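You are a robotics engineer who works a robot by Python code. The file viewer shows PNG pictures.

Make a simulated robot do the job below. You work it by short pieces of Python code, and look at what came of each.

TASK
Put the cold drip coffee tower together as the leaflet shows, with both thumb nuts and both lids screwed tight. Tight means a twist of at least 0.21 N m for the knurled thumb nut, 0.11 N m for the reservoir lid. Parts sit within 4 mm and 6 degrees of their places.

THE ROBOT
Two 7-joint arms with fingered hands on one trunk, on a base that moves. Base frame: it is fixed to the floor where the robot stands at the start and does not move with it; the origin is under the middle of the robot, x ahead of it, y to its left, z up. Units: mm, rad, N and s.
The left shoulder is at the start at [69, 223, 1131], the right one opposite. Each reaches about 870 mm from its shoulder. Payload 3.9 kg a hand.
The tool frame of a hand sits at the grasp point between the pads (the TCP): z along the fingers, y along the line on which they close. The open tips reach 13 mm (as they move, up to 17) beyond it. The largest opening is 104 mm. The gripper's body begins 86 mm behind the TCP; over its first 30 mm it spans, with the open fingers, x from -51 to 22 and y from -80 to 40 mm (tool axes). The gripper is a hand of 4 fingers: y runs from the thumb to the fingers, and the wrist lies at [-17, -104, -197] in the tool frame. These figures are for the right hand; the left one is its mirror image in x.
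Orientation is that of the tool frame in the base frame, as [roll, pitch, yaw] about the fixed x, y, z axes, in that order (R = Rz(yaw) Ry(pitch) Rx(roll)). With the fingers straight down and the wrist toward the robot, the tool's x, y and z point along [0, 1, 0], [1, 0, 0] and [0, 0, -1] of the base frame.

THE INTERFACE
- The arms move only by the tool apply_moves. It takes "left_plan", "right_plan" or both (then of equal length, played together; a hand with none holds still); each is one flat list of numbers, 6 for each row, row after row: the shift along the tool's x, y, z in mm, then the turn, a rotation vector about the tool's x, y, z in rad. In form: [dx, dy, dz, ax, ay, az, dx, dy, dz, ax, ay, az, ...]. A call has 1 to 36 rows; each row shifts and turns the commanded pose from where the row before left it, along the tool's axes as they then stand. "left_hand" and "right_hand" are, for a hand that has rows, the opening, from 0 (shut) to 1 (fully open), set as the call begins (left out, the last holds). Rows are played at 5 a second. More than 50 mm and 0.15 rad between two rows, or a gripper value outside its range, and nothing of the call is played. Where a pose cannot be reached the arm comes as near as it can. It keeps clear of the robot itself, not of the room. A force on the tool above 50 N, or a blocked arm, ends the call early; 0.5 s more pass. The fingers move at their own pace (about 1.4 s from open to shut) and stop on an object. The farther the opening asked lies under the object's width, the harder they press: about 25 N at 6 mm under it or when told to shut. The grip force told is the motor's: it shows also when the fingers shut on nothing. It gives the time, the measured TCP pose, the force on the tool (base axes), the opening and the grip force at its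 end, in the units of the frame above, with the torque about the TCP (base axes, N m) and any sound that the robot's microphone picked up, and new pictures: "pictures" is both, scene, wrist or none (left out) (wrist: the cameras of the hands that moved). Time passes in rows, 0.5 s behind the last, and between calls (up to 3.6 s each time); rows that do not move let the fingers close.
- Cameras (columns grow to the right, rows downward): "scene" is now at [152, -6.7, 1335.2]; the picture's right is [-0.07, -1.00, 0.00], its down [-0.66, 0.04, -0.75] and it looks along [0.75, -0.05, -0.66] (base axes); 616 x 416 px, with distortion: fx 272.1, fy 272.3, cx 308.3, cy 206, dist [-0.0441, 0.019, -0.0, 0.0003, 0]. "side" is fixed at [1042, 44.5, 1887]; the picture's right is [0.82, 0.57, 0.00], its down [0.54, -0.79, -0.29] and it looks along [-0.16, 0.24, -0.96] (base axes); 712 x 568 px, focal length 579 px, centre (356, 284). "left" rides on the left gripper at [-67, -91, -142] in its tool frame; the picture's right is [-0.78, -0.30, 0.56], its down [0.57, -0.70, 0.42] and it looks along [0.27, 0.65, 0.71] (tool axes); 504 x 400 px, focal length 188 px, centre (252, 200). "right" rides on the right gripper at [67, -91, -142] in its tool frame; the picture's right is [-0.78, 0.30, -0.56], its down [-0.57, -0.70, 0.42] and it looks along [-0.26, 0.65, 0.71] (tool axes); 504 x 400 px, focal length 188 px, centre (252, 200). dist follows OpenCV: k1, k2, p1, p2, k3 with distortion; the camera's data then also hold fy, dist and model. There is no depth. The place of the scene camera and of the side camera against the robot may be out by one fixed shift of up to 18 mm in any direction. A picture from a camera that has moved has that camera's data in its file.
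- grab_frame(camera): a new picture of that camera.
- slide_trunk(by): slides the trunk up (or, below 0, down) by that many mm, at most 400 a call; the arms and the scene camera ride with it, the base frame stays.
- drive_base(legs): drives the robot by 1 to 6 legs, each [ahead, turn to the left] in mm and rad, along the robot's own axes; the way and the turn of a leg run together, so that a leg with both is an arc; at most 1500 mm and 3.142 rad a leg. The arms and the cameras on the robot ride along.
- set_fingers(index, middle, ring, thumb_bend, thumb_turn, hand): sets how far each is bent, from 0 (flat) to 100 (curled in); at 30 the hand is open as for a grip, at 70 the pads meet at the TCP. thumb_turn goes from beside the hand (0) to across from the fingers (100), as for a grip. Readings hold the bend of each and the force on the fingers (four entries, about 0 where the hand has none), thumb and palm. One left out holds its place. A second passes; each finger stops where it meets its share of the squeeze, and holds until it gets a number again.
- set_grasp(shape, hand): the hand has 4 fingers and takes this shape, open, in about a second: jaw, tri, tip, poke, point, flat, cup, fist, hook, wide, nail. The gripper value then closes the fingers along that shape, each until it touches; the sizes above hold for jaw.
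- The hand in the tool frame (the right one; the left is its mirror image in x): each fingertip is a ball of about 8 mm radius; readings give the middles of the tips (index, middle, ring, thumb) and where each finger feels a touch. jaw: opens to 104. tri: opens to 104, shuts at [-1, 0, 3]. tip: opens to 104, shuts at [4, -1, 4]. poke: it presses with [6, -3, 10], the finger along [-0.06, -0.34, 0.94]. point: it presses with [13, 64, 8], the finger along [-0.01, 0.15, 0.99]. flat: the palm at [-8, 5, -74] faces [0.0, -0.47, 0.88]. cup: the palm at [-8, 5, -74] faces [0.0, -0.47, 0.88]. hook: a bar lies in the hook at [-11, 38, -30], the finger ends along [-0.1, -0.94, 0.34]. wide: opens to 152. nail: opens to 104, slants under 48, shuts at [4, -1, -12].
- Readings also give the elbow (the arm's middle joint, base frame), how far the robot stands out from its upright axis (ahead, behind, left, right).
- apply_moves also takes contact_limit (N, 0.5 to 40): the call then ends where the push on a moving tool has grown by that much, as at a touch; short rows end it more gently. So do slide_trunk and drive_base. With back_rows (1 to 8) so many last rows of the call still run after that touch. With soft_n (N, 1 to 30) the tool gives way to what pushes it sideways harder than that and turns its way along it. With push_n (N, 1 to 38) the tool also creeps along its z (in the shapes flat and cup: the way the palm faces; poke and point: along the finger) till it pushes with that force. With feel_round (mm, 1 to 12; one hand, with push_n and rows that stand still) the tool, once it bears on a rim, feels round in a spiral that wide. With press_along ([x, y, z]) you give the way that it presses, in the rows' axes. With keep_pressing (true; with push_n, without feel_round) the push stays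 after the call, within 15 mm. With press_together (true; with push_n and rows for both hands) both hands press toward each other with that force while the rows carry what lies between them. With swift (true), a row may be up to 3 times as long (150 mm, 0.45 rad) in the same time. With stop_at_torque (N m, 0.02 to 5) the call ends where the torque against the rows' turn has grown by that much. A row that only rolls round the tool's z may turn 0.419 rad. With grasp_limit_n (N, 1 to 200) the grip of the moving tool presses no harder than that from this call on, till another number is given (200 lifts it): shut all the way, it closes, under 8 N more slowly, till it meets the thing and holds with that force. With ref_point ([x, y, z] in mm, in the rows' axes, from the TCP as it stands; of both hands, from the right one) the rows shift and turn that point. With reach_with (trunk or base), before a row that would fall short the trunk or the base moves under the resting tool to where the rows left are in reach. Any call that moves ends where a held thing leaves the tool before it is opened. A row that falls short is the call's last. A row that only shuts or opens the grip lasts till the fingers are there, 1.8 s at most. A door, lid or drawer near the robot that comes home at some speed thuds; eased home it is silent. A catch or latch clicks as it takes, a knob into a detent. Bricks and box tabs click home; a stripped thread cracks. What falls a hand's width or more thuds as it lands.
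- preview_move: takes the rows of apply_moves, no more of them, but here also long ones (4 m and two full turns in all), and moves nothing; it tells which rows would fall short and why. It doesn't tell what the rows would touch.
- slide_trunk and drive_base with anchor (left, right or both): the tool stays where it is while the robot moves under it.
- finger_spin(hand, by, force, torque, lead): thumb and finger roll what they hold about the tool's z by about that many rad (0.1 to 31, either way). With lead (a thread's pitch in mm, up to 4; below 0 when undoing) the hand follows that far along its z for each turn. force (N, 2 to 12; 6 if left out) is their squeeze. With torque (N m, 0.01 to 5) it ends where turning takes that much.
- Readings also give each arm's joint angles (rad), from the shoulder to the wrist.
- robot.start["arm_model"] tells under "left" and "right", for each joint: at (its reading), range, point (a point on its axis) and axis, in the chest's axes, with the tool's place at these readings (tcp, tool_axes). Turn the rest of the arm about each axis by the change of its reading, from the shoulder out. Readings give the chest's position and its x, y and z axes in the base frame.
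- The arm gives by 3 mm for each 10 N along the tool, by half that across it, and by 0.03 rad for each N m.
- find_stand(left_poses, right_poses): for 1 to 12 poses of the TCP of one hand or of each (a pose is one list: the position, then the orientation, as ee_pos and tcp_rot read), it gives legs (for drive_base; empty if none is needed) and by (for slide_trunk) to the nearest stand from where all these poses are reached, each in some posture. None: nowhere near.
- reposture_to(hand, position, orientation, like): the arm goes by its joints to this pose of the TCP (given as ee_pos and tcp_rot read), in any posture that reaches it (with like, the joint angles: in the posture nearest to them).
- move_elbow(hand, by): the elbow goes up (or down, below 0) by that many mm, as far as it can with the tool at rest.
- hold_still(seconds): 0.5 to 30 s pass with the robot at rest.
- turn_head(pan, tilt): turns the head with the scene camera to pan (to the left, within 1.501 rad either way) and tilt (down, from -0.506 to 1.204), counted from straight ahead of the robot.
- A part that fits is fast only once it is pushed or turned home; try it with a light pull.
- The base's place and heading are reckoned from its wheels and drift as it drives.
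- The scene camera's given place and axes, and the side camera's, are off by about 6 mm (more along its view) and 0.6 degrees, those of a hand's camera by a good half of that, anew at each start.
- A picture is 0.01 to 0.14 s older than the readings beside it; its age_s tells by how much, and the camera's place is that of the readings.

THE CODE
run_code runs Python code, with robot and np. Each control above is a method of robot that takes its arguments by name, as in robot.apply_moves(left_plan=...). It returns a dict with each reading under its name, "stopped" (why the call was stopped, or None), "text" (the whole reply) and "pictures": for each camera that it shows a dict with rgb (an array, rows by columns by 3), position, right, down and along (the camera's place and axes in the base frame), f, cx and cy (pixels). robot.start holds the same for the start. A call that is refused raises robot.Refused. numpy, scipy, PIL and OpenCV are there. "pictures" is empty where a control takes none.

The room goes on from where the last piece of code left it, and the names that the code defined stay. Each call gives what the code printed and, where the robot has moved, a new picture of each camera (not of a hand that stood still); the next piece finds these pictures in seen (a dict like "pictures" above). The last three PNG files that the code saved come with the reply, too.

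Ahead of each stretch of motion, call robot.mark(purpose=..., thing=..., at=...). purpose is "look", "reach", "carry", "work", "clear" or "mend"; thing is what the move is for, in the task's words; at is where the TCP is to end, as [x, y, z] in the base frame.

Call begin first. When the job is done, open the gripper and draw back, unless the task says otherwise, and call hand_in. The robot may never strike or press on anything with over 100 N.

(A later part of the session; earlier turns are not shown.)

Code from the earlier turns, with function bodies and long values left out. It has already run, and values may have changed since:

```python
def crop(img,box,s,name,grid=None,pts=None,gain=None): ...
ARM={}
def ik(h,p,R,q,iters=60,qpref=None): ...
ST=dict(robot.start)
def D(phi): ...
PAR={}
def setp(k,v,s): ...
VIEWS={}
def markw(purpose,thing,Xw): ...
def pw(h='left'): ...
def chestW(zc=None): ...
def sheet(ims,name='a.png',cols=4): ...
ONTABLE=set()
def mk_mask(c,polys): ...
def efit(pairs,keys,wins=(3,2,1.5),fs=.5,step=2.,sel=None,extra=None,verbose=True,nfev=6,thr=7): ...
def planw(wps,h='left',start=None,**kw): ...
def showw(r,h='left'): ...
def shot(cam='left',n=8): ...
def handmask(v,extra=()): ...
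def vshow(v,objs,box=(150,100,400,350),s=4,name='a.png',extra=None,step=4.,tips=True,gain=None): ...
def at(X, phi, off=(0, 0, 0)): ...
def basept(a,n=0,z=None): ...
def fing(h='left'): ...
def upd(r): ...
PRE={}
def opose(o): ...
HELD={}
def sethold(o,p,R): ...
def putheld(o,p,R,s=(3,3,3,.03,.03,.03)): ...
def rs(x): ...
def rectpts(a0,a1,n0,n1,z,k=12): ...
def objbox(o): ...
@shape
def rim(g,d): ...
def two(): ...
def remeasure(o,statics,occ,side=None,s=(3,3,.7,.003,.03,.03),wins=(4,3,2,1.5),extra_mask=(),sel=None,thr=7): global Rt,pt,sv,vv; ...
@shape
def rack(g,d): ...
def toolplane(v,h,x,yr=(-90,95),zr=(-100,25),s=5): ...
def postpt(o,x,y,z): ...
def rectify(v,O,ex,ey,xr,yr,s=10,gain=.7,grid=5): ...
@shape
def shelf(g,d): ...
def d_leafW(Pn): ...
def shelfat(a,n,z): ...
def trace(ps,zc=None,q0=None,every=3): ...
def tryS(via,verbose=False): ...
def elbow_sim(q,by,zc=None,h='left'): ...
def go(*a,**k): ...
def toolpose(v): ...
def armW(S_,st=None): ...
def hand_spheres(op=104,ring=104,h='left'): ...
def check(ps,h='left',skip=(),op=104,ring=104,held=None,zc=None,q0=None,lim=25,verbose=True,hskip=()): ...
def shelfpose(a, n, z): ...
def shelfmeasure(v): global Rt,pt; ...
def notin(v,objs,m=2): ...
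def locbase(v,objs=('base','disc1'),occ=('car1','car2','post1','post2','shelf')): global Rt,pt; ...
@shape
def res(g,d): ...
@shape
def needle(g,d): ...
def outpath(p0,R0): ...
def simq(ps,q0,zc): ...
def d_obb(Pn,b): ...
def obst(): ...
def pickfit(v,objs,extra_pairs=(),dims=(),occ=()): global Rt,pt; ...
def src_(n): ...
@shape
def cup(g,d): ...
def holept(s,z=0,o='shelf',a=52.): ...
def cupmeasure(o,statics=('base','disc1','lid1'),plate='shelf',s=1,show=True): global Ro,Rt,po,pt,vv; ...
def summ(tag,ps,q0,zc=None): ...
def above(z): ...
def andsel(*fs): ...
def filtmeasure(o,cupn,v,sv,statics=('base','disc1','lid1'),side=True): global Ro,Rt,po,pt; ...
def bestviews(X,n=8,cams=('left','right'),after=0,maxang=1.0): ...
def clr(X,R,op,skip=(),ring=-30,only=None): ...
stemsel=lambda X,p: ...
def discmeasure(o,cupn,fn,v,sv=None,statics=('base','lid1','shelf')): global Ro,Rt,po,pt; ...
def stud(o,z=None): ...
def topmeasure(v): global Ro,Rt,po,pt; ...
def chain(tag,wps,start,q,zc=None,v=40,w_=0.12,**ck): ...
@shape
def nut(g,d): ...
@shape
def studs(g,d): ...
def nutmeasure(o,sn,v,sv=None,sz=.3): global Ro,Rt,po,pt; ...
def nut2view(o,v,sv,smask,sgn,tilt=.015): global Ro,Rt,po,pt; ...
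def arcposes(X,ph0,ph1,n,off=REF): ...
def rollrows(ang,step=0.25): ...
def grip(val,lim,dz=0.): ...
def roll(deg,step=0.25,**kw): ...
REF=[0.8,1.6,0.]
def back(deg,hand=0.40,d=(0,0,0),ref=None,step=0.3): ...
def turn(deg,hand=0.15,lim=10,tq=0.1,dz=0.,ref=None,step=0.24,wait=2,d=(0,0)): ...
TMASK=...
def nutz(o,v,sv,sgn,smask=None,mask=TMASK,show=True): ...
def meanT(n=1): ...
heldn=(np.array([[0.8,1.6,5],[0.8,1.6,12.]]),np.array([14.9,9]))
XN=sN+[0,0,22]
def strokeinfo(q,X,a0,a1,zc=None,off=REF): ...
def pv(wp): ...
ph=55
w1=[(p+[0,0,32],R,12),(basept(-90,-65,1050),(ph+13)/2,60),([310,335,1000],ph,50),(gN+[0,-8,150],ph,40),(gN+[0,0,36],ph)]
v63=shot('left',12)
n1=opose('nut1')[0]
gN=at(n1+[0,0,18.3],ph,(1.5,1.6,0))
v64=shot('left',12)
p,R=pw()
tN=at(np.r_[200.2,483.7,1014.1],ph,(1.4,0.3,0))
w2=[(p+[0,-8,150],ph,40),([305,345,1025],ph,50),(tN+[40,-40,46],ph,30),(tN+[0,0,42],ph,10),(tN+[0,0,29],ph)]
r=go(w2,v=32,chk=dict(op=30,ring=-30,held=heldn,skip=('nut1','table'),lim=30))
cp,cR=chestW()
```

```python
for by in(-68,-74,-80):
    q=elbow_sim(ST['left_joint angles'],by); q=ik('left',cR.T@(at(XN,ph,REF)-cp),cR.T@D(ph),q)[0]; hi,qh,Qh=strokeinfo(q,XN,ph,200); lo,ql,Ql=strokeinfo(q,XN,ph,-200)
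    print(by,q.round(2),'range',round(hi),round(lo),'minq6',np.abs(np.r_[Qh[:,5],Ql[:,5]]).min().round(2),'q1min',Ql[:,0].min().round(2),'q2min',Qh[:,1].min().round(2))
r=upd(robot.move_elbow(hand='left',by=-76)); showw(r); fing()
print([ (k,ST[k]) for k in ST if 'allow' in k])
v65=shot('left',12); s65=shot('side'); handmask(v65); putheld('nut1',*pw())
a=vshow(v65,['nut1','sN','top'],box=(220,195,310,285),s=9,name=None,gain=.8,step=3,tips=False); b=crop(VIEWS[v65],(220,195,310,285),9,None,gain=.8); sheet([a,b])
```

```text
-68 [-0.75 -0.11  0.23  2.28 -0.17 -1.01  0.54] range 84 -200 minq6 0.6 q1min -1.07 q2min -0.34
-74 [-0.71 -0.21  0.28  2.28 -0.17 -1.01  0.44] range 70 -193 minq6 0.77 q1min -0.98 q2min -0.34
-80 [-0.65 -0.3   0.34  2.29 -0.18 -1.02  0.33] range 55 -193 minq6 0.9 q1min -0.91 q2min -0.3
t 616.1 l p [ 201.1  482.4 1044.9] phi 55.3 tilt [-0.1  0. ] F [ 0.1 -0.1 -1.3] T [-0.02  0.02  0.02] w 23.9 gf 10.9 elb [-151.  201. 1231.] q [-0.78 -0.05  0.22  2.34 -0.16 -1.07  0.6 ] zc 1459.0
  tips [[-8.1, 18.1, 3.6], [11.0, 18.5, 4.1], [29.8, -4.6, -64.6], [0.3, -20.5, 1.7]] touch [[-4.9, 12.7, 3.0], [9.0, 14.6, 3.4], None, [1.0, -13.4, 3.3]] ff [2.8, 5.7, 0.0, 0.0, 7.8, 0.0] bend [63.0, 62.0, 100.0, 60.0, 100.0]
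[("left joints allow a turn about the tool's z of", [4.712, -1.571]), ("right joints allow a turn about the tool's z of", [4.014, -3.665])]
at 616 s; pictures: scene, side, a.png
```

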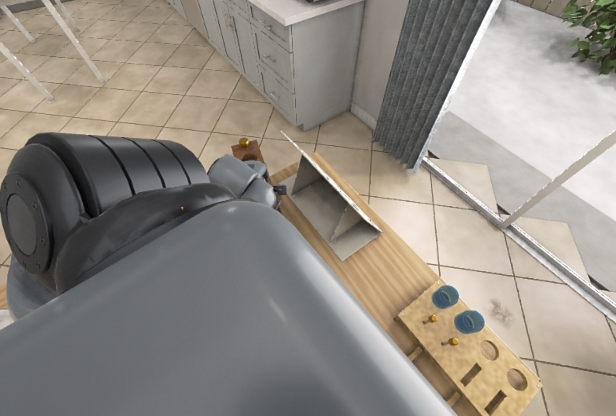

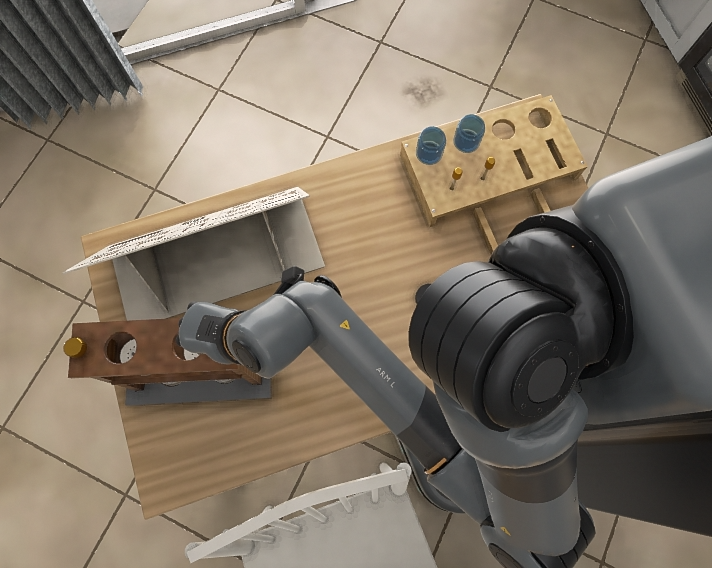

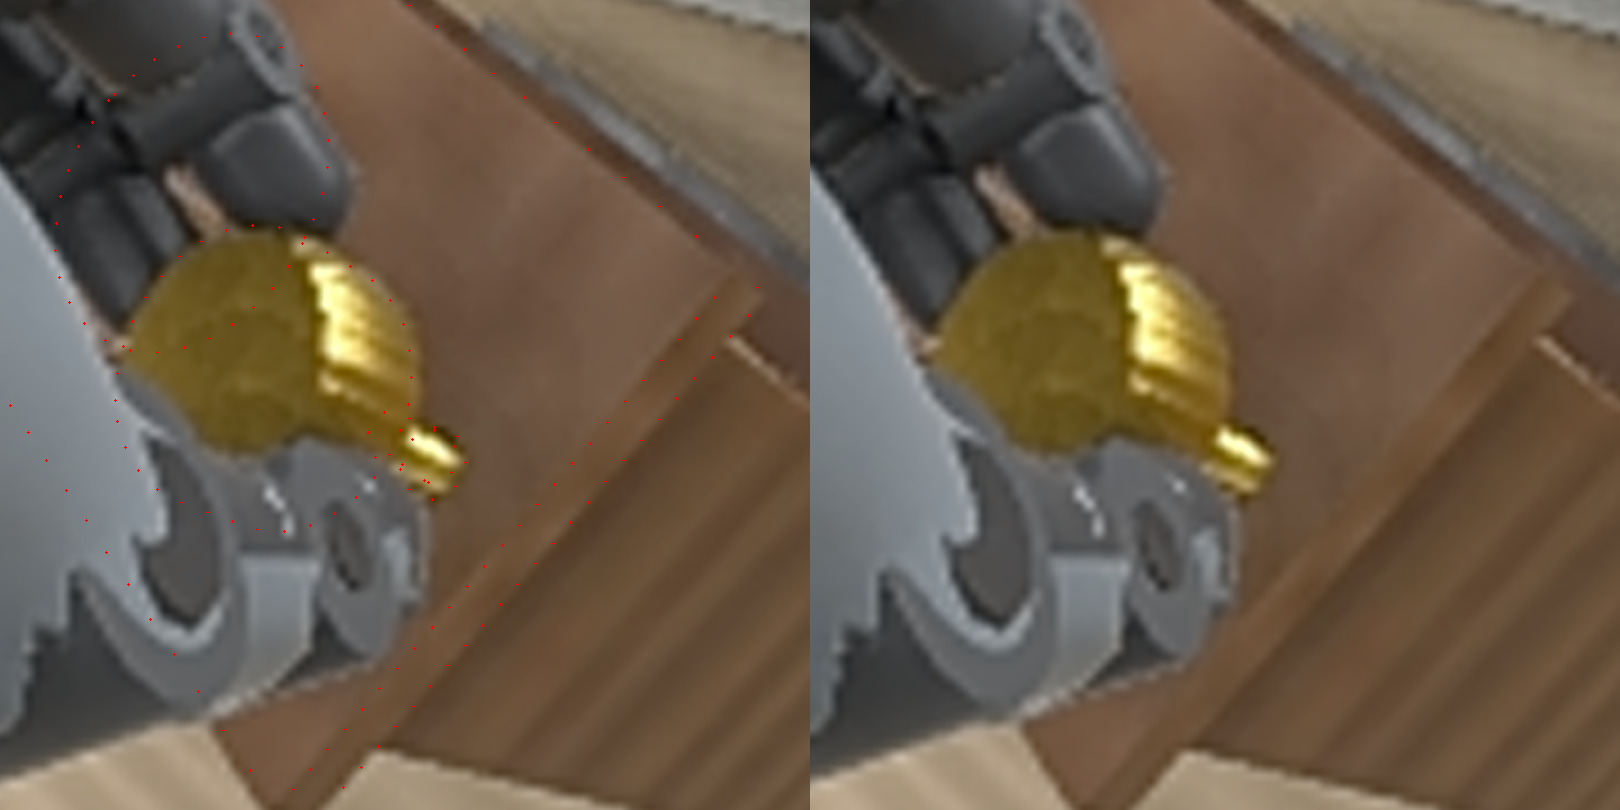

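```python
p,R=pw(); d=np.array([0.2,0.,0])
rows1,ps1=planw([(p+d+[0,0,-7],R)],n=2,ease=False); rows2,ps2=planw([(p+d+[0,0,-22],R)],v=2.2,start=ps1[-1],ease=False)
r=upd(robot.apply_moves(left_plan=rows1+rows2,contact_limit=2.2)); showw(r); fing()
v66=shot('left',12); setp('o_top',[231.0,593.2,1002.5,1.295],[1,1,.1,.004]); PRE.pop('nut1',None); ONTABLE.discard('nut1'); setp('o_nut1',[200.2,483.7,1006.],[1,1,3])
sheet([nutz('nut1',v66,None,-1)])
print(robot.preview_move(left_plan=rollrows(np.radians(230),0.24),ref_point=REF)['text'].split('\n')[0])
ps=arcposes(pw()[0],55,-175,18,off=(0,0,0)); trace(ps,every=2); check(ps,op=30,ring=-30,skip=('nut1','sN','post1_stud'),lim=60);
```

```text
t 617.9 l p [ 201.4  481.8 1031.1] phi 55.3 tilt [-0.   0.1] F [0.9 0.8 0.5] T [ 0.01  0.02 -0.02] w 22.7 gf 10.4 elb [-173.  234. 1245.] q [-0.83  0.09  0.16  2.3  -0.17 -1.03  0.77] zc 1459.1
   > stopped in row 6 (left hand): the force on the tool changed by as much as was asked; the commanded pose now lies on the row's line, as far along as the tool got
  tips [[-7.6, 16.8, 3.5], [10.3, 18.0, 4.0], [29.8, -4.6, -64.6], [-0.5, -21.0, 3.2]] touch [[-4.6, 13.8, 3.1], [9.3, 14.1, 4.1], None, [0.6, -14.2, 3.5]] ff [2.7, 6.9, 0.0, 0.1, 7.9, 0.0] bend [63.0, 62.0, 100.0, 61.0, 100.0]
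L197 view-reading [ 0.9 -0.2 -0.2] nut - hole [ 0.27 -0.07  8.13] in hand [ 2.75  0.76 20.32] {('L197', 'nut1'): (28, 0.18)}
every row is in reach
0 [ 201.  482. 1031.] 42 [-0.91  0.23  0.17  2.31  0.03 -0.9   0.61] [-195.  268. 1270.] 
2 [ 201.  482. 1031.] 17 [-1.04  0.58  0.22  2.29  0.48 -0.65  0.29] [-215.  354. 1338.] 
4 [ 201.  482. 1031.] -9 [-1.12  0.95  0.3   2.23  1.13 -0.46 -0.3 ] [-187.  434. 1407.] FAIL
6 [ 201.  482. 1031.] -34 [-1.08  1.11  0.39  2.1   1.76 -0.66 -1.06] [-154.  466. 1425.] 
8 [ 201.  482. 1031.] -60 [-0.92  1.18  0.35  1.97  1.92 -0.98 -1.48] [-122.  484. 1411.] 
10 [ 201.  482. 1031.] -86 [-0.75  1.27  0.23  1.89  1.95 -1.22 -1.79] [ -81.  502. 1407.] 
12 [ 201.  482. 1031.] -111 [-0.56  1.35  0.05  1.86  1.89 -1.41 -2.06] [ -44.  514. 1406.] 
14 [ 201.  482. 1031.] -137 [-0.4   1.39 -0.13  1.89  1.76 -1.56 -2.3 ] [ -16.  519. 1403.] 
16 [ 201.  482. 1031.] -162 [-0.29  1.41 -0.28  1.98  1.57 -1.66 -2.54] [   1.  521. 1403.] 
17 [ 201.  482. 1031.] -175 [-0.25  1.42 -0.35  2.04  1.46 -1.69 -2.67] [   5.  522. 1405.] 
rows 18 ikfail [4, 5] q [-0.25  1.42 -0.35  2.04  1.46 -1.69 -2.67] min|q6| 0.46 elbow [   5.  522. 1405.] near {('hand', 'top'): (18, 17), ('hand', 'post1'): (27, 17)}
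at 618 s; pictures: scene, left, side, a.png
```

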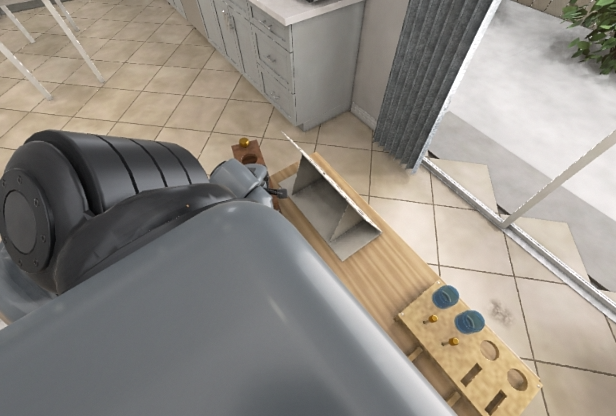

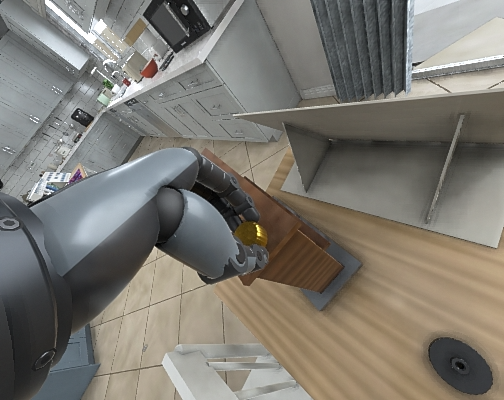

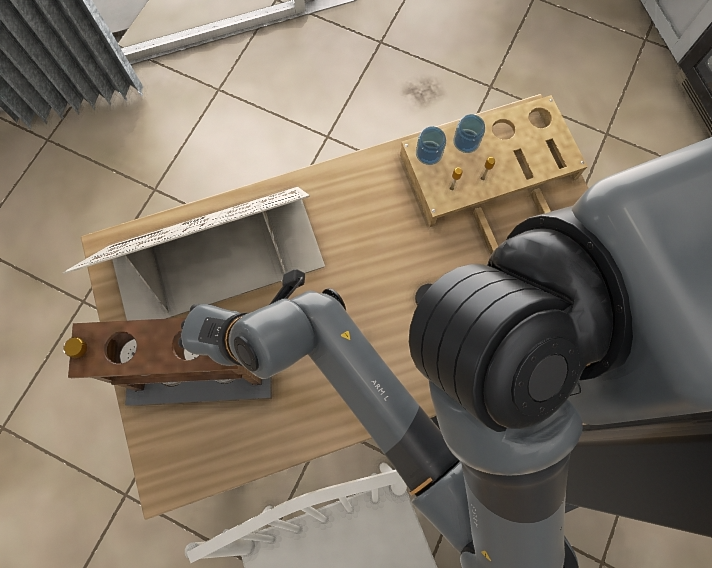

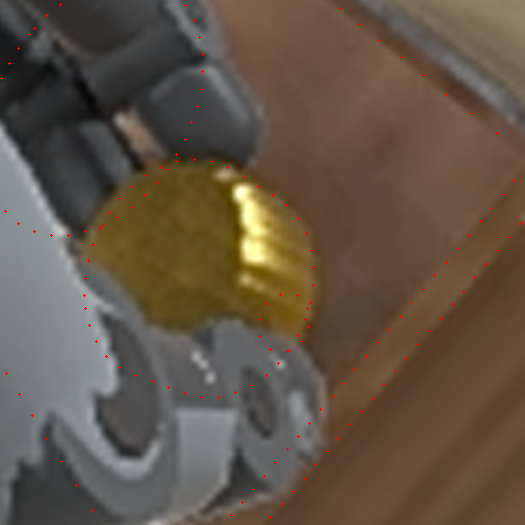

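```python
markw('work','thumb nut',pw()[0]+[0,0,-8])
REFN=[1.6,0.6,0.]
r=upd(robot.apply_moves(left_plan=[0.]*12+[0,0,0,0,0,0.1]*7,ref_point=REFN,push_n=3,stop_at_torque=0.1)); showw(r); fing()
v67=shot('left',12); s67=shot('side'); sheet([nutz('nut1',v67,None,-1)])
```

```text
t 620.2 l p [ 200.6  481.4 1026.2] phi 15.2 tilt [-0.2  0.2] F [ 0.6  1.2 -1. ] T [0.   0.01 0.03] w 22.8 gf 10.3 elb [-215.  357. 1340.] q [-1.05  0.6   0.21  2.28  0.5  -0.62  0.26] zc 1459.1
  tips [[-7.6, 16.8, 3.5], [10.3, 18.0, 4.0], [29.8, -4.6, -64.6], [-1.7, -20.4, 3.1]] touch [[-4.9, 12.3, 2.9], [8.9, 12.9, 4.1], None, [1.7, -15.1, 3.6]] ff [2.7, 7.2, 0.0, 0.0, 8.4, 0.1] bend [63.0, 62.0, 100.0, 61.0, 100.0]
L198 view-reading [ 0.7  0.3 -2.3] nut - hole [-0.4  -0.87  3.44] in hand [ 1.74 -1.03 17.98] {('L198', 'nut1'): (28, 0.38)}
at 620 s; pictures: scene, left, side, a.png
```

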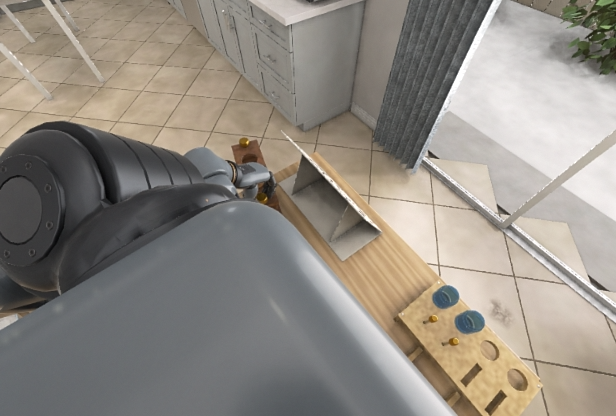

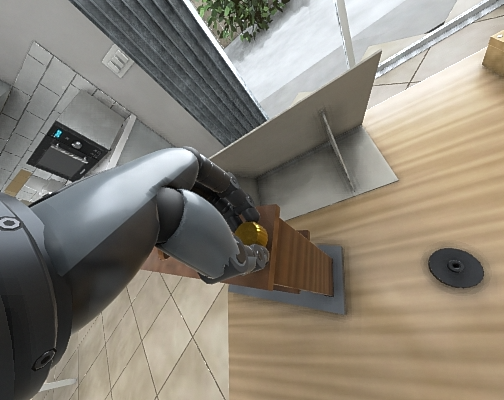

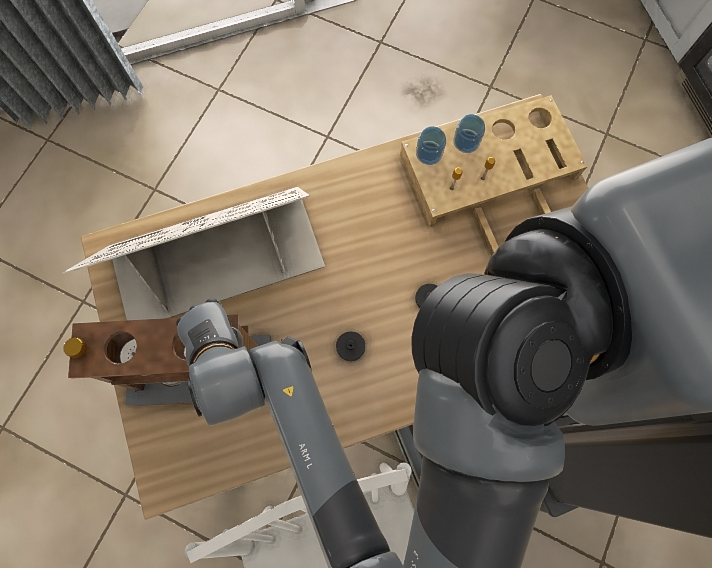

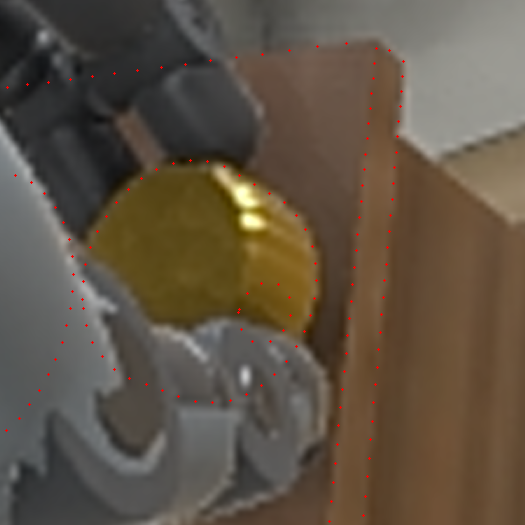

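```python
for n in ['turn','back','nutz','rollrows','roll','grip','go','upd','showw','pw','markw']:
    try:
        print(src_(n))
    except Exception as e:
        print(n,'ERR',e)
print(pw())
```

```text
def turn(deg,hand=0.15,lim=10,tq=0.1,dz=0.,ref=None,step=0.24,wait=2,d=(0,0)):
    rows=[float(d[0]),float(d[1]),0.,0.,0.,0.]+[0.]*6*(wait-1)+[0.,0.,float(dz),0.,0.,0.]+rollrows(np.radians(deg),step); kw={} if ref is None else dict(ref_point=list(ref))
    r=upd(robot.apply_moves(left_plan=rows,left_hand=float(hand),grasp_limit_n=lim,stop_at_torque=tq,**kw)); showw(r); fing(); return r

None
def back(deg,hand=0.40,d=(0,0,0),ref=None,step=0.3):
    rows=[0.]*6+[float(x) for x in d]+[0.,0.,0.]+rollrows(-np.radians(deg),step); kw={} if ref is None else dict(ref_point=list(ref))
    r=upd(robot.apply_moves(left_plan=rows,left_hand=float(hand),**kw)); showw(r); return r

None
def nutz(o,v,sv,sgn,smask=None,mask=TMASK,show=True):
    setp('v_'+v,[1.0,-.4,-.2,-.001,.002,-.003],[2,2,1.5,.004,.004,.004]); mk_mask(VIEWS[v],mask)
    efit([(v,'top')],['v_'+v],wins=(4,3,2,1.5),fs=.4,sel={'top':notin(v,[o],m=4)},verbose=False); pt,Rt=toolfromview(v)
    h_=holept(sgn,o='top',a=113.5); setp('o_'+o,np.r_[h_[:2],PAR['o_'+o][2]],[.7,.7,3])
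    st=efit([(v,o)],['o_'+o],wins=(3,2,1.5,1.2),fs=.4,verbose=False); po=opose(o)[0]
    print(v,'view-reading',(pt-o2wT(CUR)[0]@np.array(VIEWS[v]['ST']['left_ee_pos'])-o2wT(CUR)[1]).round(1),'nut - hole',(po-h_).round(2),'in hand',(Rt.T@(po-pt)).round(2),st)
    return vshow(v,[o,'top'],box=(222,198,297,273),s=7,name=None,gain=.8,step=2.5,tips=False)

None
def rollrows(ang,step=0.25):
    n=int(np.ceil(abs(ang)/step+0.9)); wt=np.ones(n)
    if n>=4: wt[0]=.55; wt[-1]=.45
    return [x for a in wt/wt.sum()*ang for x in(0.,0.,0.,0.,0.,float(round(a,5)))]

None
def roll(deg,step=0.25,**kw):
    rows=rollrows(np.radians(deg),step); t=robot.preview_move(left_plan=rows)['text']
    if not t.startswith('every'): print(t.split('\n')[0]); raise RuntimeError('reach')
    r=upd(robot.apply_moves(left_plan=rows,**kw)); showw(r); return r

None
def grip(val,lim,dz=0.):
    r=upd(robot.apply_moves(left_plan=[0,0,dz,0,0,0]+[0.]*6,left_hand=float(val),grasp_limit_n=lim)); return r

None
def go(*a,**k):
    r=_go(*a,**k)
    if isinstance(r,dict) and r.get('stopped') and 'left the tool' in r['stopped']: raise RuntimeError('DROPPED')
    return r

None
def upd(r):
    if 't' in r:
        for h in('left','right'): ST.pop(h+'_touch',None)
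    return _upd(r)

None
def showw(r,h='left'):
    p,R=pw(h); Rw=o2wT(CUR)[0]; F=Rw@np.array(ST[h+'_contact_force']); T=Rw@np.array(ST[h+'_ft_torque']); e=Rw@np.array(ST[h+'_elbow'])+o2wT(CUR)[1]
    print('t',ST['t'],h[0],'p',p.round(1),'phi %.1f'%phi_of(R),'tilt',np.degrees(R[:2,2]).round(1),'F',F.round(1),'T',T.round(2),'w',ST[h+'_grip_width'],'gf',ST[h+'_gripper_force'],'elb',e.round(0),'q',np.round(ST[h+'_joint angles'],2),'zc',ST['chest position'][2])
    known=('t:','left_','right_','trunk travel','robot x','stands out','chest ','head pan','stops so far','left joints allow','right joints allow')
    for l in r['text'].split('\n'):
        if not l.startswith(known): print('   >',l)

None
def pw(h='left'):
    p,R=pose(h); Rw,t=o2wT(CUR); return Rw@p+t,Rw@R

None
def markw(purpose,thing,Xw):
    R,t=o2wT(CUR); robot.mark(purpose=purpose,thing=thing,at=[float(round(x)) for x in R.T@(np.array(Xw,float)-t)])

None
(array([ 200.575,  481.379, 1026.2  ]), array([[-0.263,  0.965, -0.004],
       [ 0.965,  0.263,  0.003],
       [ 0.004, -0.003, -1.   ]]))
at 620 s; pictures: none, as the robot has not moved
```

```python
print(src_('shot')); print(sorted([k for k in VIEWS if k[0]=='v' and k[1:].isdigit()],key=lambda s:int(s[1:]))[-6:])
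print(list(VIEWS)[-8:])
print(PAR['o_nut1'],PAR['o_nut2'],PAR['nut'],PAR['o_top'],ST.get('left_touch'))
fing()
```

```text
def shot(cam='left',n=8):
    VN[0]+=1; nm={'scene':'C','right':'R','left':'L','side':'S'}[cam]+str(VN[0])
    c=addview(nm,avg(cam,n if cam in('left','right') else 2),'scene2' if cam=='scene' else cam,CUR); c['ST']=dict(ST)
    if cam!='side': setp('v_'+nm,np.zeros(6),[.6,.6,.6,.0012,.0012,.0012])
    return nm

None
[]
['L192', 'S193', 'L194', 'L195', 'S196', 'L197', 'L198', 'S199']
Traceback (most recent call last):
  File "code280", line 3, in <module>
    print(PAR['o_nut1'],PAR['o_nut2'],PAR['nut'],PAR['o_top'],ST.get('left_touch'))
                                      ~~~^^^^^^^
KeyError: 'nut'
at 620 s; pictures: none, as the robot has not moved
```

```python
print([k for k in PAR if 'nut' in k], PAR['o_nut1'],PAR['o_nut2'],PAR['o_top'],ST.get('left_touch'))
fing()
v=shot('left'); im=nutz('nut1',v,None,-1)
print(type(im))
from PIL import Image
(im if isinstance(im,Image.Image) else Image.fromarray(im)).save('n.png')
```

```text
['p_nut1', 'p_nut2', 'd_nut', 'o_nut1', 'o_nut2'] [ 199.693  483.117 1005.944] [ 261.926  702.394 1003.   ] [ 231.     593.2   1002.5      1.295] [[-4.9, 12.3, 2.9], [8.9, 12.9, 4.1], None, [1.7, -15.1, 3.6]]
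  tips [[-7.6, 16.8, 3.5], [10.3, 18.0, 4.0], [29.8, -4.6, -64.6], [-1.7, -20.4, 3.1]] touch [[-4.9, 12.3, 2.9], [8.9, 12.9, 4.1], None, [1.7, -15.1, 3.6]] ff [2.7, 7.2, 0.0, 0.0, 8.4, 0.1] bend [63.0, 62.0, 100.0, 61.0, 100.0]
L200 view-reading [ 0.7  0.3 -2.3] nut - hole [-0.15 -0.65  2.93] in hand [ 1.88 -0.74 18.5 ] {('L200', 'nut1'): (27, 0.32)}
<class 'numpy.ndarray'>
at 620 s; pictures: n.png
```

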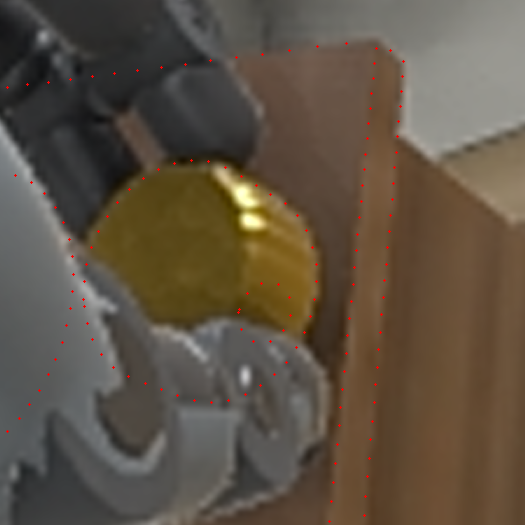

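```python
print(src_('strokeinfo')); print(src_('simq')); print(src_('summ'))
q=np.array(ST['left_joint angles']); zc=ST['chest position'][2]
print([ (j['range']) for j in robot.start['arm_model']['left']['joints']] if 'joints' in robot.start['arm_model']['left'] else robot.start['arm_model']['left'].keys())
```

```text
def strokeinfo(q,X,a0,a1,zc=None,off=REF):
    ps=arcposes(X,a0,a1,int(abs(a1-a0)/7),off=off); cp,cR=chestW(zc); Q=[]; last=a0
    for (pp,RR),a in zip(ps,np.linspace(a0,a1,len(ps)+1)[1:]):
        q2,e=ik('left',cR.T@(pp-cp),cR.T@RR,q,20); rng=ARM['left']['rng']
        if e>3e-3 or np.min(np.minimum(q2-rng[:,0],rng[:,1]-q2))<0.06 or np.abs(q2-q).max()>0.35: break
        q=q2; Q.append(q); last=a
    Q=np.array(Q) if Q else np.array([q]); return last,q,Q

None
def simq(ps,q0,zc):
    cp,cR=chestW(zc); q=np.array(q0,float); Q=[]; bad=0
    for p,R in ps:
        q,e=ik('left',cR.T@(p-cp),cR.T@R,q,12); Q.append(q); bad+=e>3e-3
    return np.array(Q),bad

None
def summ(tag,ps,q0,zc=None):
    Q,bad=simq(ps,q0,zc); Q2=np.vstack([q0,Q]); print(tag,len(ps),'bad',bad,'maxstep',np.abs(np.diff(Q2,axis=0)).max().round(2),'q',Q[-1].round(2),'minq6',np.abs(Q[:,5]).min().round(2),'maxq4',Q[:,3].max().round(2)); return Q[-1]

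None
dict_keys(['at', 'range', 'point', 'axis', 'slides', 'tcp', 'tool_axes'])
at 620 s; pictures: none, as the robot has not moved
```

```python
print(ARM['left']['rng'].round(2)); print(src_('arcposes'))
X=np.array([200.2,483.7,1026.])
for a1 in(-170,140):
    last,qq,Q=strokeinfo(q,X,15.2,a1,zc,off=np.array(REFN))
    print(a1,'->',round(last)); print(Q[::3].round(2))
```

```text
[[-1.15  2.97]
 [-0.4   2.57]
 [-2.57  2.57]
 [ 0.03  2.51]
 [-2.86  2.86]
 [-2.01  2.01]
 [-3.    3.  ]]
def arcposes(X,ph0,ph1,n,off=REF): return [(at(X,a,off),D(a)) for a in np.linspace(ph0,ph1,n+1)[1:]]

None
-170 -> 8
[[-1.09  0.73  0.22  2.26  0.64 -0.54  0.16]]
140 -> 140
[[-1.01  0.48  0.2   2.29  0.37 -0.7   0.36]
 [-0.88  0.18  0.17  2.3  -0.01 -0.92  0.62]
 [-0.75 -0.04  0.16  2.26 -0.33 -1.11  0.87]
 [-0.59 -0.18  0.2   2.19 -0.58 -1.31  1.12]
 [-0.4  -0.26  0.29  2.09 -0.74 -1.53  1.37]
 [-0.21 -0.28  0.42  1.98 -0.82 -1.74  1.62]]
at 620 s; pictures: none, as the robot has not moved
```

```python
markw('work','thumb nut',[200.3,483,1025])
print(robot.preview_move(left_plan=rollrows(np.radians(60),0.24),ref_point=REFN)['text'] if False else '')
r=turn(60,ref=REFN,dz=1.0,wait=1,d=(0.9,0.5))
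```

```text
t 622.3 l p [ 199.1  483.3 1025.4] phi -45.1 tilt [-0.  0.] F [-1.5  0.5  1.1] T [0.05 0.04 0.07] w 24.4 gf 9.7 elb [-150.  460. 1398.] q [-0.98  1.05  0.38  2.03  1.79 -0.86 -1.26] zc 1460.4
  tips [[-7.6, 16.8, 3.5], [11.2, 17.8, 3.2], [29.8, -4.6, -64.6], [-0.4, -21.1, 2.7]] touch [[-4.5, 11.9, 3.5], [8.9, 12.7, 2.9], None, [1.3, -15.1, 2.5]] ff [2.2, 6.8, 0.0, 0.0, 9.3, 0.0] bend [64.0, 63.0, 100.0, 60.0, 100.0]
at 622 s; pictures: scene, left, side
```

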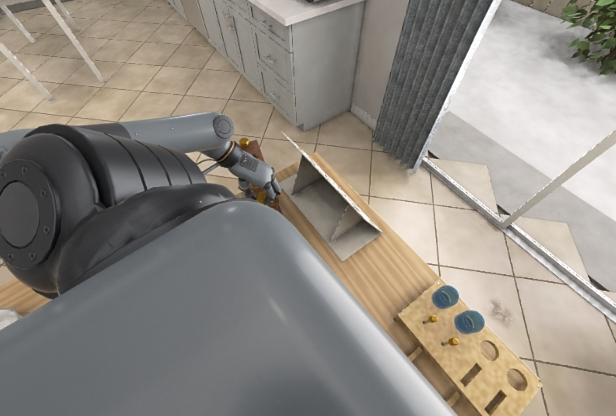

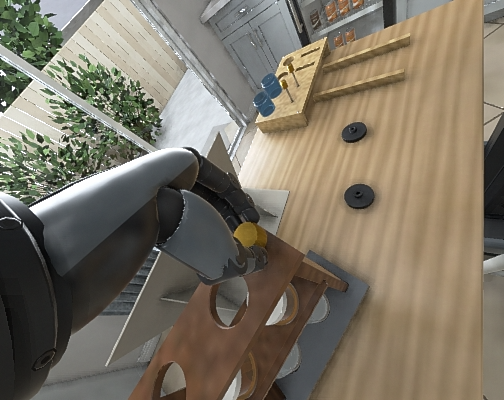

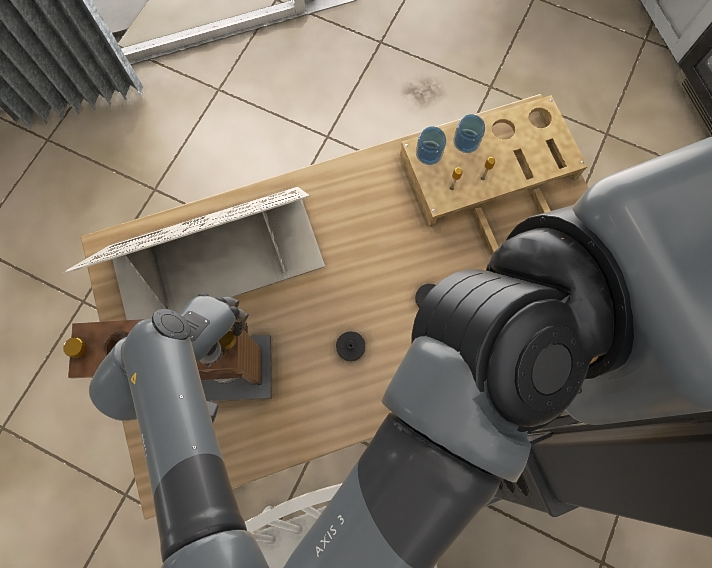

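```python
v=shot('left'); im=nutz('nut1',v,None,-1); Image.fromarray(im).save('n.png')
print(ST['left_contact_force'],ST['left_ft_torque']); print('nut1' in HELD if isinstance(HELD,(dict,set,list)) else HELD, HELD, ONTABLE, PRE.keys())
```

```text
L201 view-reading [ 0.7 -1.8 -1.6] nut - hole [-0.54  0.17  5.5 ] in hand [ 1.67 -1.91 15.8 ] {('L201', 'nut1'): (28, 0.23)}
[1.0, -1.2, 1.1] [-0.06, -0.01, 0.07]
True {'car2': (array([21.932, -1.677, 21.091]), array([[-0.681,  0.023, -0.732],
       [ 0.022,  1.   ,  0.011],
       [ 0.732, -0.008, -0.681]])), 'post2': (array([  7.444,  -1.73 , 236.569]), array([[-0.   , -1.   , -0.006],
       [-1.   ,  0.   , -0.   ],
       [ 0.   ,  0.006, -1.   ]])), 'post1': (array([  7.793,  -4.89 , 237.074]), array([[ 0.068,  0.998, -0.01 ],
       [ 0.998, -0.068,  0.016],
       [ 0.015, -0.011, -1.   ]])), 'shelf': (array([ 1.115, -3.714, -2.077]), array([[ 0.012, -1.   ,  0.003],
       [-1.   , -0.012,  0.   ],
       [-0.   , -0.003, -1.   ]])), 'cup1': (array([ 0.368, -0.457, 19.589]), array([[ 0.532,  0.847, -0.01 ],
       [ 0.847, -0.532,  0.011],
       [ 0.005, -0.014, -1.   ]])), 'cup2': (array([ 0.3, -0.8, 20.3]), array([[ 0.712,  0.702,  0.005],
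       [ 0.702, -0.712,  0.002],
       [ 0.004,  0.002, -1.   ]])), 'f1': (array([ 0.8,  2.8, 82.6]), array([[ 0.575,  0.818,  0.007],
       [ 0.818, -0.575, -0.003],
       [ 0.002,  0.007, -1.   ]])), 'f2': (array([ 0.3,  3. , 81. ]), array([[ 0.616,  0.788,  0.001],
       [ 0.788, -0.616,  0.001],
       [ 0.001,  0.   , -1.   ]])), 'disc1': (array([ 0.8, -0.4, 14.1]), array([[-0.915,  0.404, -0.004],
       [ 0.404,  0.915,  0.002],
       [ 0.004, -0.   , -1.   ]])), 'disc2': (array([ 1.9,  0.3, 11.8]), array([[ 0.996,  0.088, -0.002],
       [ 0.088, -0.996, -0.002],
       [-0.002,  0.001, -1.   ]])), 'top': (array([ 0.527, -4.382, -0.712]), array([[-0.   , -1.   ,  0.017],
       [-1.   ,  0.   ,  0.01 ],
       [-0.01 , -0.017, -1.   ]])), 'nut2': (array([-3.9, -0.2, 19.7]), array([[ 0.572,  0.82 ,  0.001],
       [ 0.82 , -0.572, -0.005],
       [-0.003,  0.003, -1.   ]])), 'nut1': (array([ 1.4,  0.3, 19.5]), array([[-0.818,  0.575, -0.002],
       [ 0.575,  0.818,  0.001],
       [ 0.002, -0.001, -1.   ]]))} {'lid1', 'base', 'lid2'} dict_keys([])
at 622 s; pictures: n.png
```

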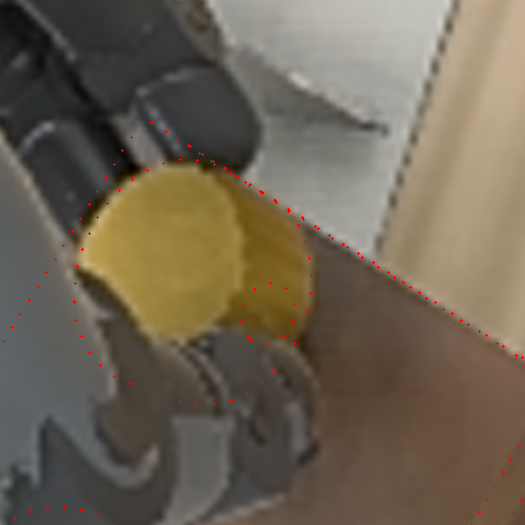

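```python
r=upd(robot.hold_still(seconds=1.0)); showw(r); fing()
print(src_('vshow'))
print(PAR['d_nut'],PAR['p_nut1'])
```

```text
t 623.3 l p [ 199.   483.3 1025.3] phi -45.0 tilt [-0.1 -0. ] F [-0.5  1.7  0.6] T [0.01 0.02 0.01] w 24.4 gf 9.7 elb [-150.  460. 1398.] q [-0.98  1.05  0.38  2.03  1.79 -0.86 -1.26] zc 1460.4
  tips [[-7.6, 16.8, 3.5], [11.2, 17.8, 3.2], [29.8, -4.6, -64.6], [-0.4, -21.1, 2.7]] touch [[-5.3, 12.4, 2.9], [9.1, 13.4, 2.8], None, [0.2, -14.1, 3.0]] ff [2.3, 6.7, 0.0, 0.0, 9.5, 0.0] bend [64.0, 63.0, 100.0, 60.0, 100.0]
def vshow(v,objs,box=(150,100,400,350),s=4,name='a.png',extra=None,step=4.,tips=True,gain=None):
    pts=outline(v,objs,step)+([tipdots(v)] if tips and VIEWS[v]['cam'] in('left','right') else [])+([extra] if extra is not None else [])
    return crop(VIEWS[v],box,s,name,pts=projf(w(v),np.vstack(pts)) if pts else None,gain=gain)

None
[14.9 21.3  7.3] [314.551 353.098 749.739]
at 623 s; pictures: scene, side
```

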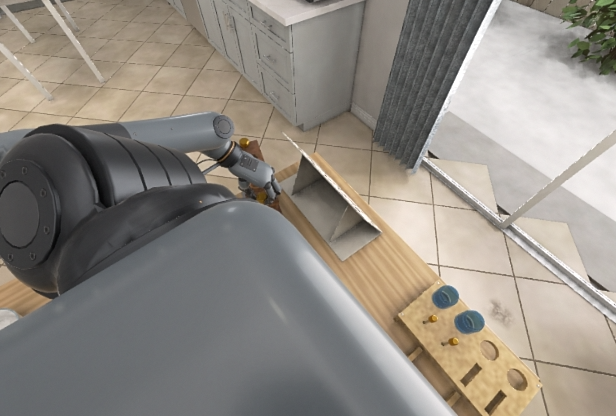

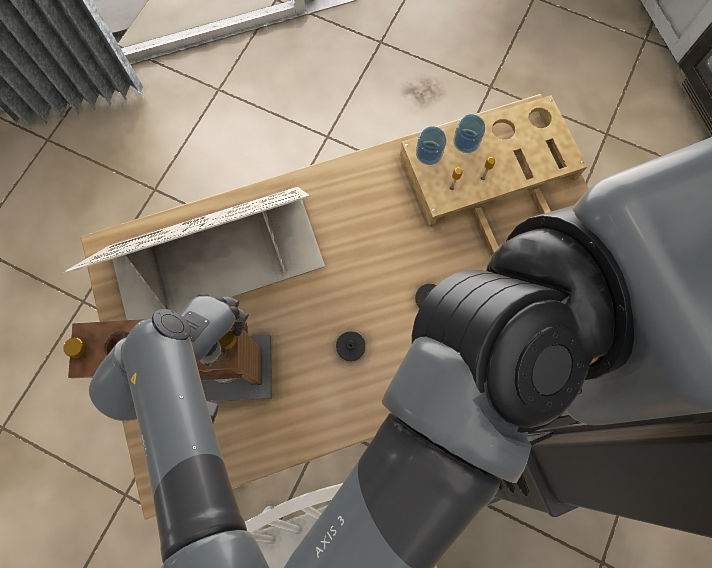

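```python
REFN=[2.0,0.1,0.]
print(robot.preview_move(left_plan=rollrows(np.radians(100),0.24))['text'][:300])
r=turn(95,ref=REFN,dz=0.3,wait=1,d=(0.5,-0.8))
```

```text
every row is in reach
left fingertips at the last pose, as now bent (base frame): [[869.0, 46.0, 1022.0], [869.0, 65.0, 1022.0], [845.0, 83.0, 1089.0], [830.0, 52.0, 1022.0]]
t 625.5 l p [ 199.3  487.5 1025.7] phi -139.8 tilt [ 0.1 -0.3] F [-0.8  0.8  0. ] T [-0.02 -0.01  0.02] w 22.5 gf 9.7 elb [ -23.  513. 1388.] q [-0.39  1.32 -0.1   1.87  1.68 -1.63 -2.35] zc 1460.2
  tips [[-8.4, 18.6, 3.6], [11.2, 17.8, 3.2], [29.8, -4.6, -64.6], [-0.3, -21.0, 2.8]] touch [[-5.1, 12.2, 3.8], [9.0, 12.1, 2.5], None, [1.3, -14.9, 2.9]] ff [2.9, 6.6, 0.0, 0.0, 8.7, 0.0] bend [63.0, 62.0, 100.0, 61.0, 100.0]
at 626 s; pictures: scene, left, side
```

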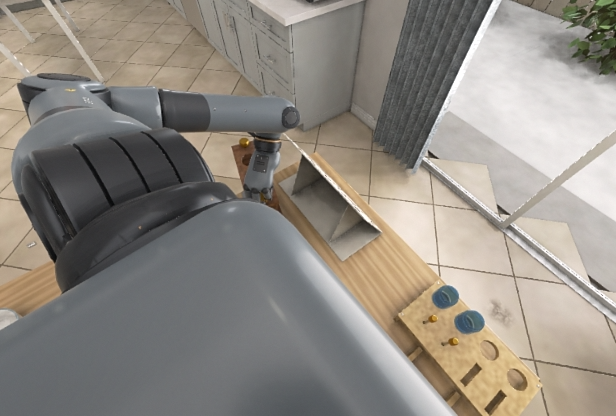

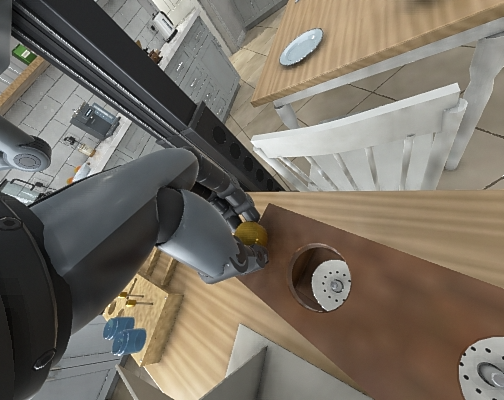

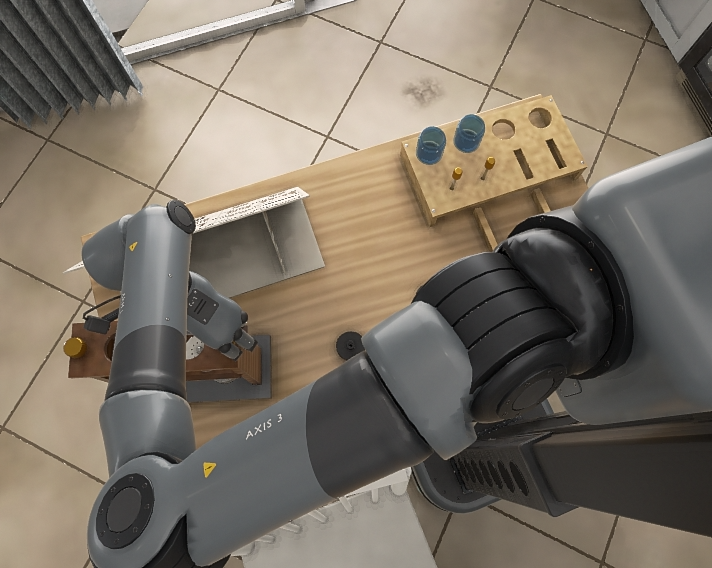

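```python
v=shot('left'); im=nutz('nut1',v,None,-1); Image.fromarray(im).save('n.png')
for d in(220,250,280): print(d,robot.preview_move(left_plan=rollrows(-np.radians(d),0.3))['text'].split('\n')[0][:300])
p,R=pw(); print(p+R@np.array(REFN), holept(-1,o='top',a=113.5))
```

```text
L202 view-reading [-0.6 -2.4 -2.5] nut - hole [0.2  0.75 4.17] in hand [ 1.27 -1.08 16.53] {('L202', 'nut1'): (28, 0.17)}
220 every row is in reach
250 every row is in reach
280 every row is in reach
[ 200.537  485.863 1025.71 ] [ 200.092  483.989 1002.5  ]
at 626 s; pictures: scene, side, n.png
```

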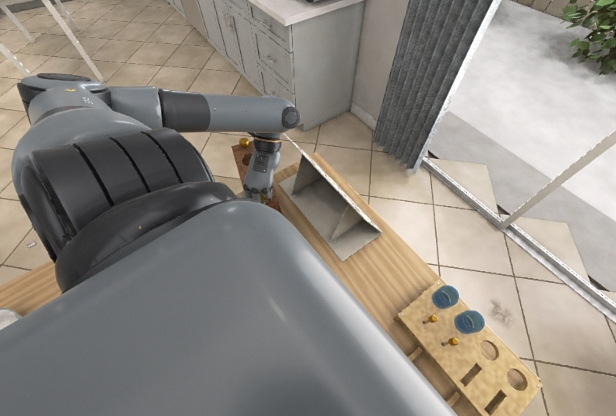

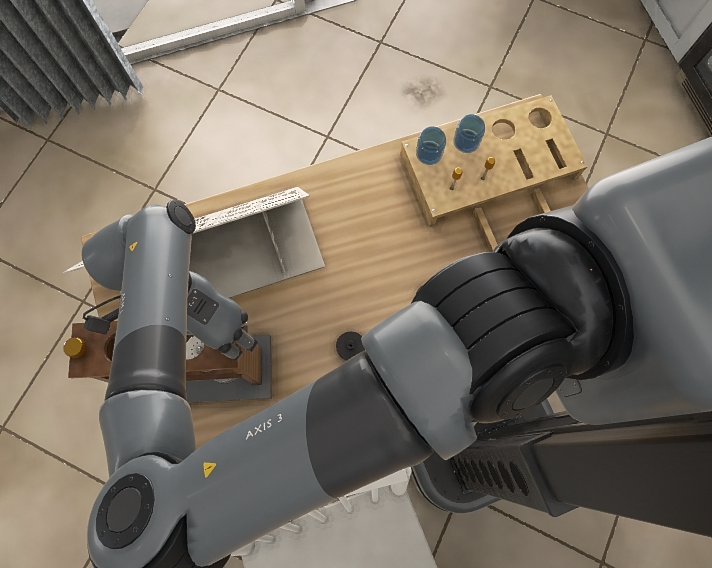

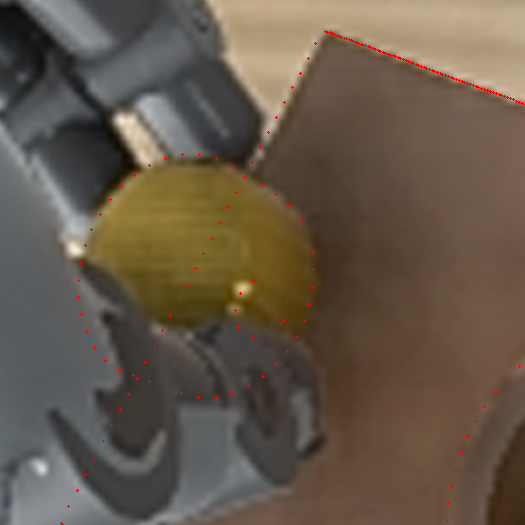

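```python
REFN=[2.5,0.6,0.]
r=back(230,ref=REFN,d=(0,0,0.3))
v=shot('left'); im=nutz('nut1',v,None,-1); Image.fromarray(im).save('n.png')
p,R=pw(); print(p+R@np.array(REFN))
```

```text
t 630.4 l p [ 204.   483.1 1024.9] phi 90.5 tilt [ 0.2 -0.1] F [ 0.3 -0.7 -0.3] T [ 0.04 -0.   -0.01] w 41.1 gf 0.1 elb [-141.  276. 1224.] q [-0.69  0.22  0.03  2.2  -0.39 -1.46  1.49] zc 1458.5
L203 view-reading [-1.8  0.1 -1. ] nut - hole [-0.19 -0.8   6.74] in hand [ 2.31  0.04 14.61] {('L203', 'nut1'): (28, 0.25)}
[ 201.492  483.656 1024.891]
at 630 s; pictures: scene, left, side, n.png
```

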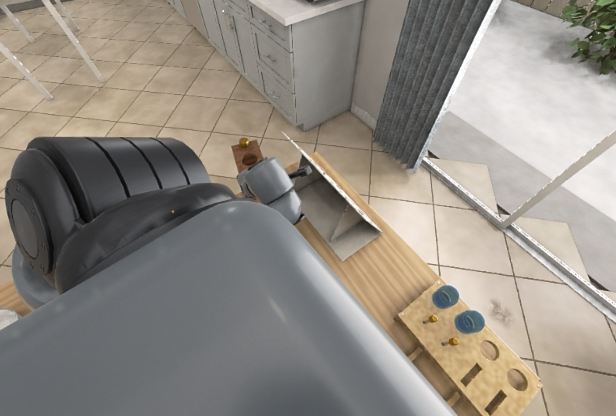

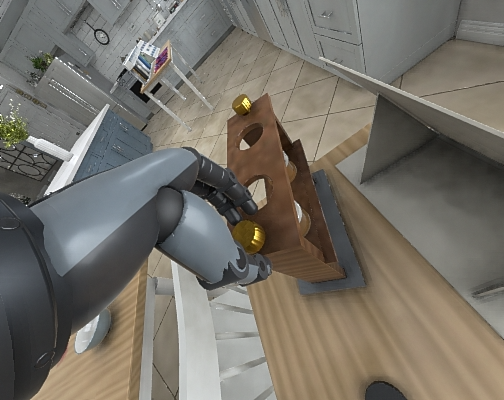

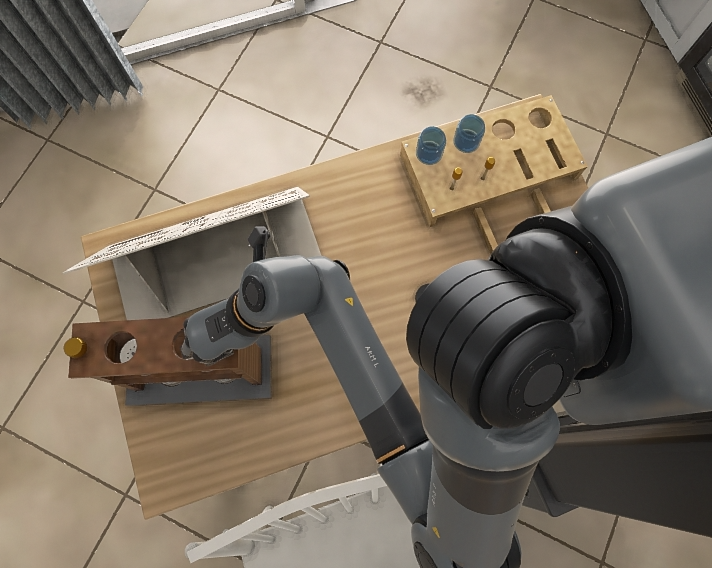

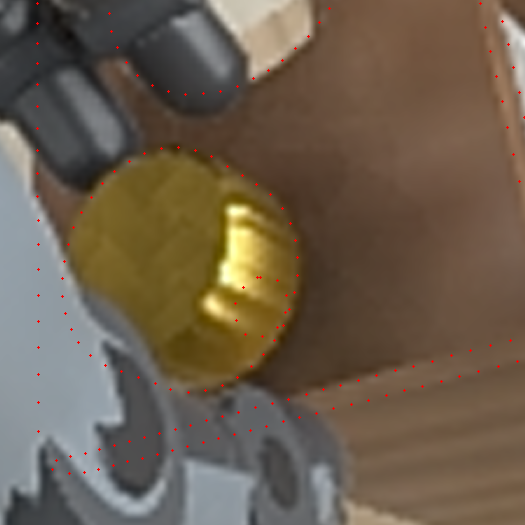

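```python
r=turn(230,ref=REFN,dz=0.7,wait=3,d=(0.3,0.3))
v=shot('left'); im=nutz('nut1',v,None,-1); Image.fromarray(im).save('n.png')
p,R=pw(); print(p+R@np.array(REFN))
```

```text
t 635.8 l p [ 199.9  488.2 1023. ] phi -139.9 tilt [-0.1 -0.1] F [-0.2 -0.1  0.4] T [-0.01 -0.01 -0.01] w 22.8 gf 9.5 elb [ -19.  515. 1392.] q [-0.39  1.35 -0.12  1.87  1.7  -1.61 -2.35] zc 1457.3
  tips [[-7.5, 17.9, 4.2], [10.7, 20.1, 3.9], [29.1, -3.8, -65.0], [0.9, -19.5, 2.9]] touch [[-4.8, 13.1, 4.1], [8.7, 14.9, 3.7], None, [2.4, -14.0, 3.5]] ff [3.3, 5.5, 0.0, 0.0, 8.3, 0.1] bend [63.0, 61.0, 100.0, 61.0, 100.0]
L204 view-reading [-1.3 -2.8 -1.9] nut - hole [0.34 0.58 4.55] in hand [ 1.73 -0.87 14.1 ] {('L204', 'nut1'): (28, 0.13)}
[ 201.073  485.891 1023.001]
at 636 s; pictures: scene, left, side, n.png
```

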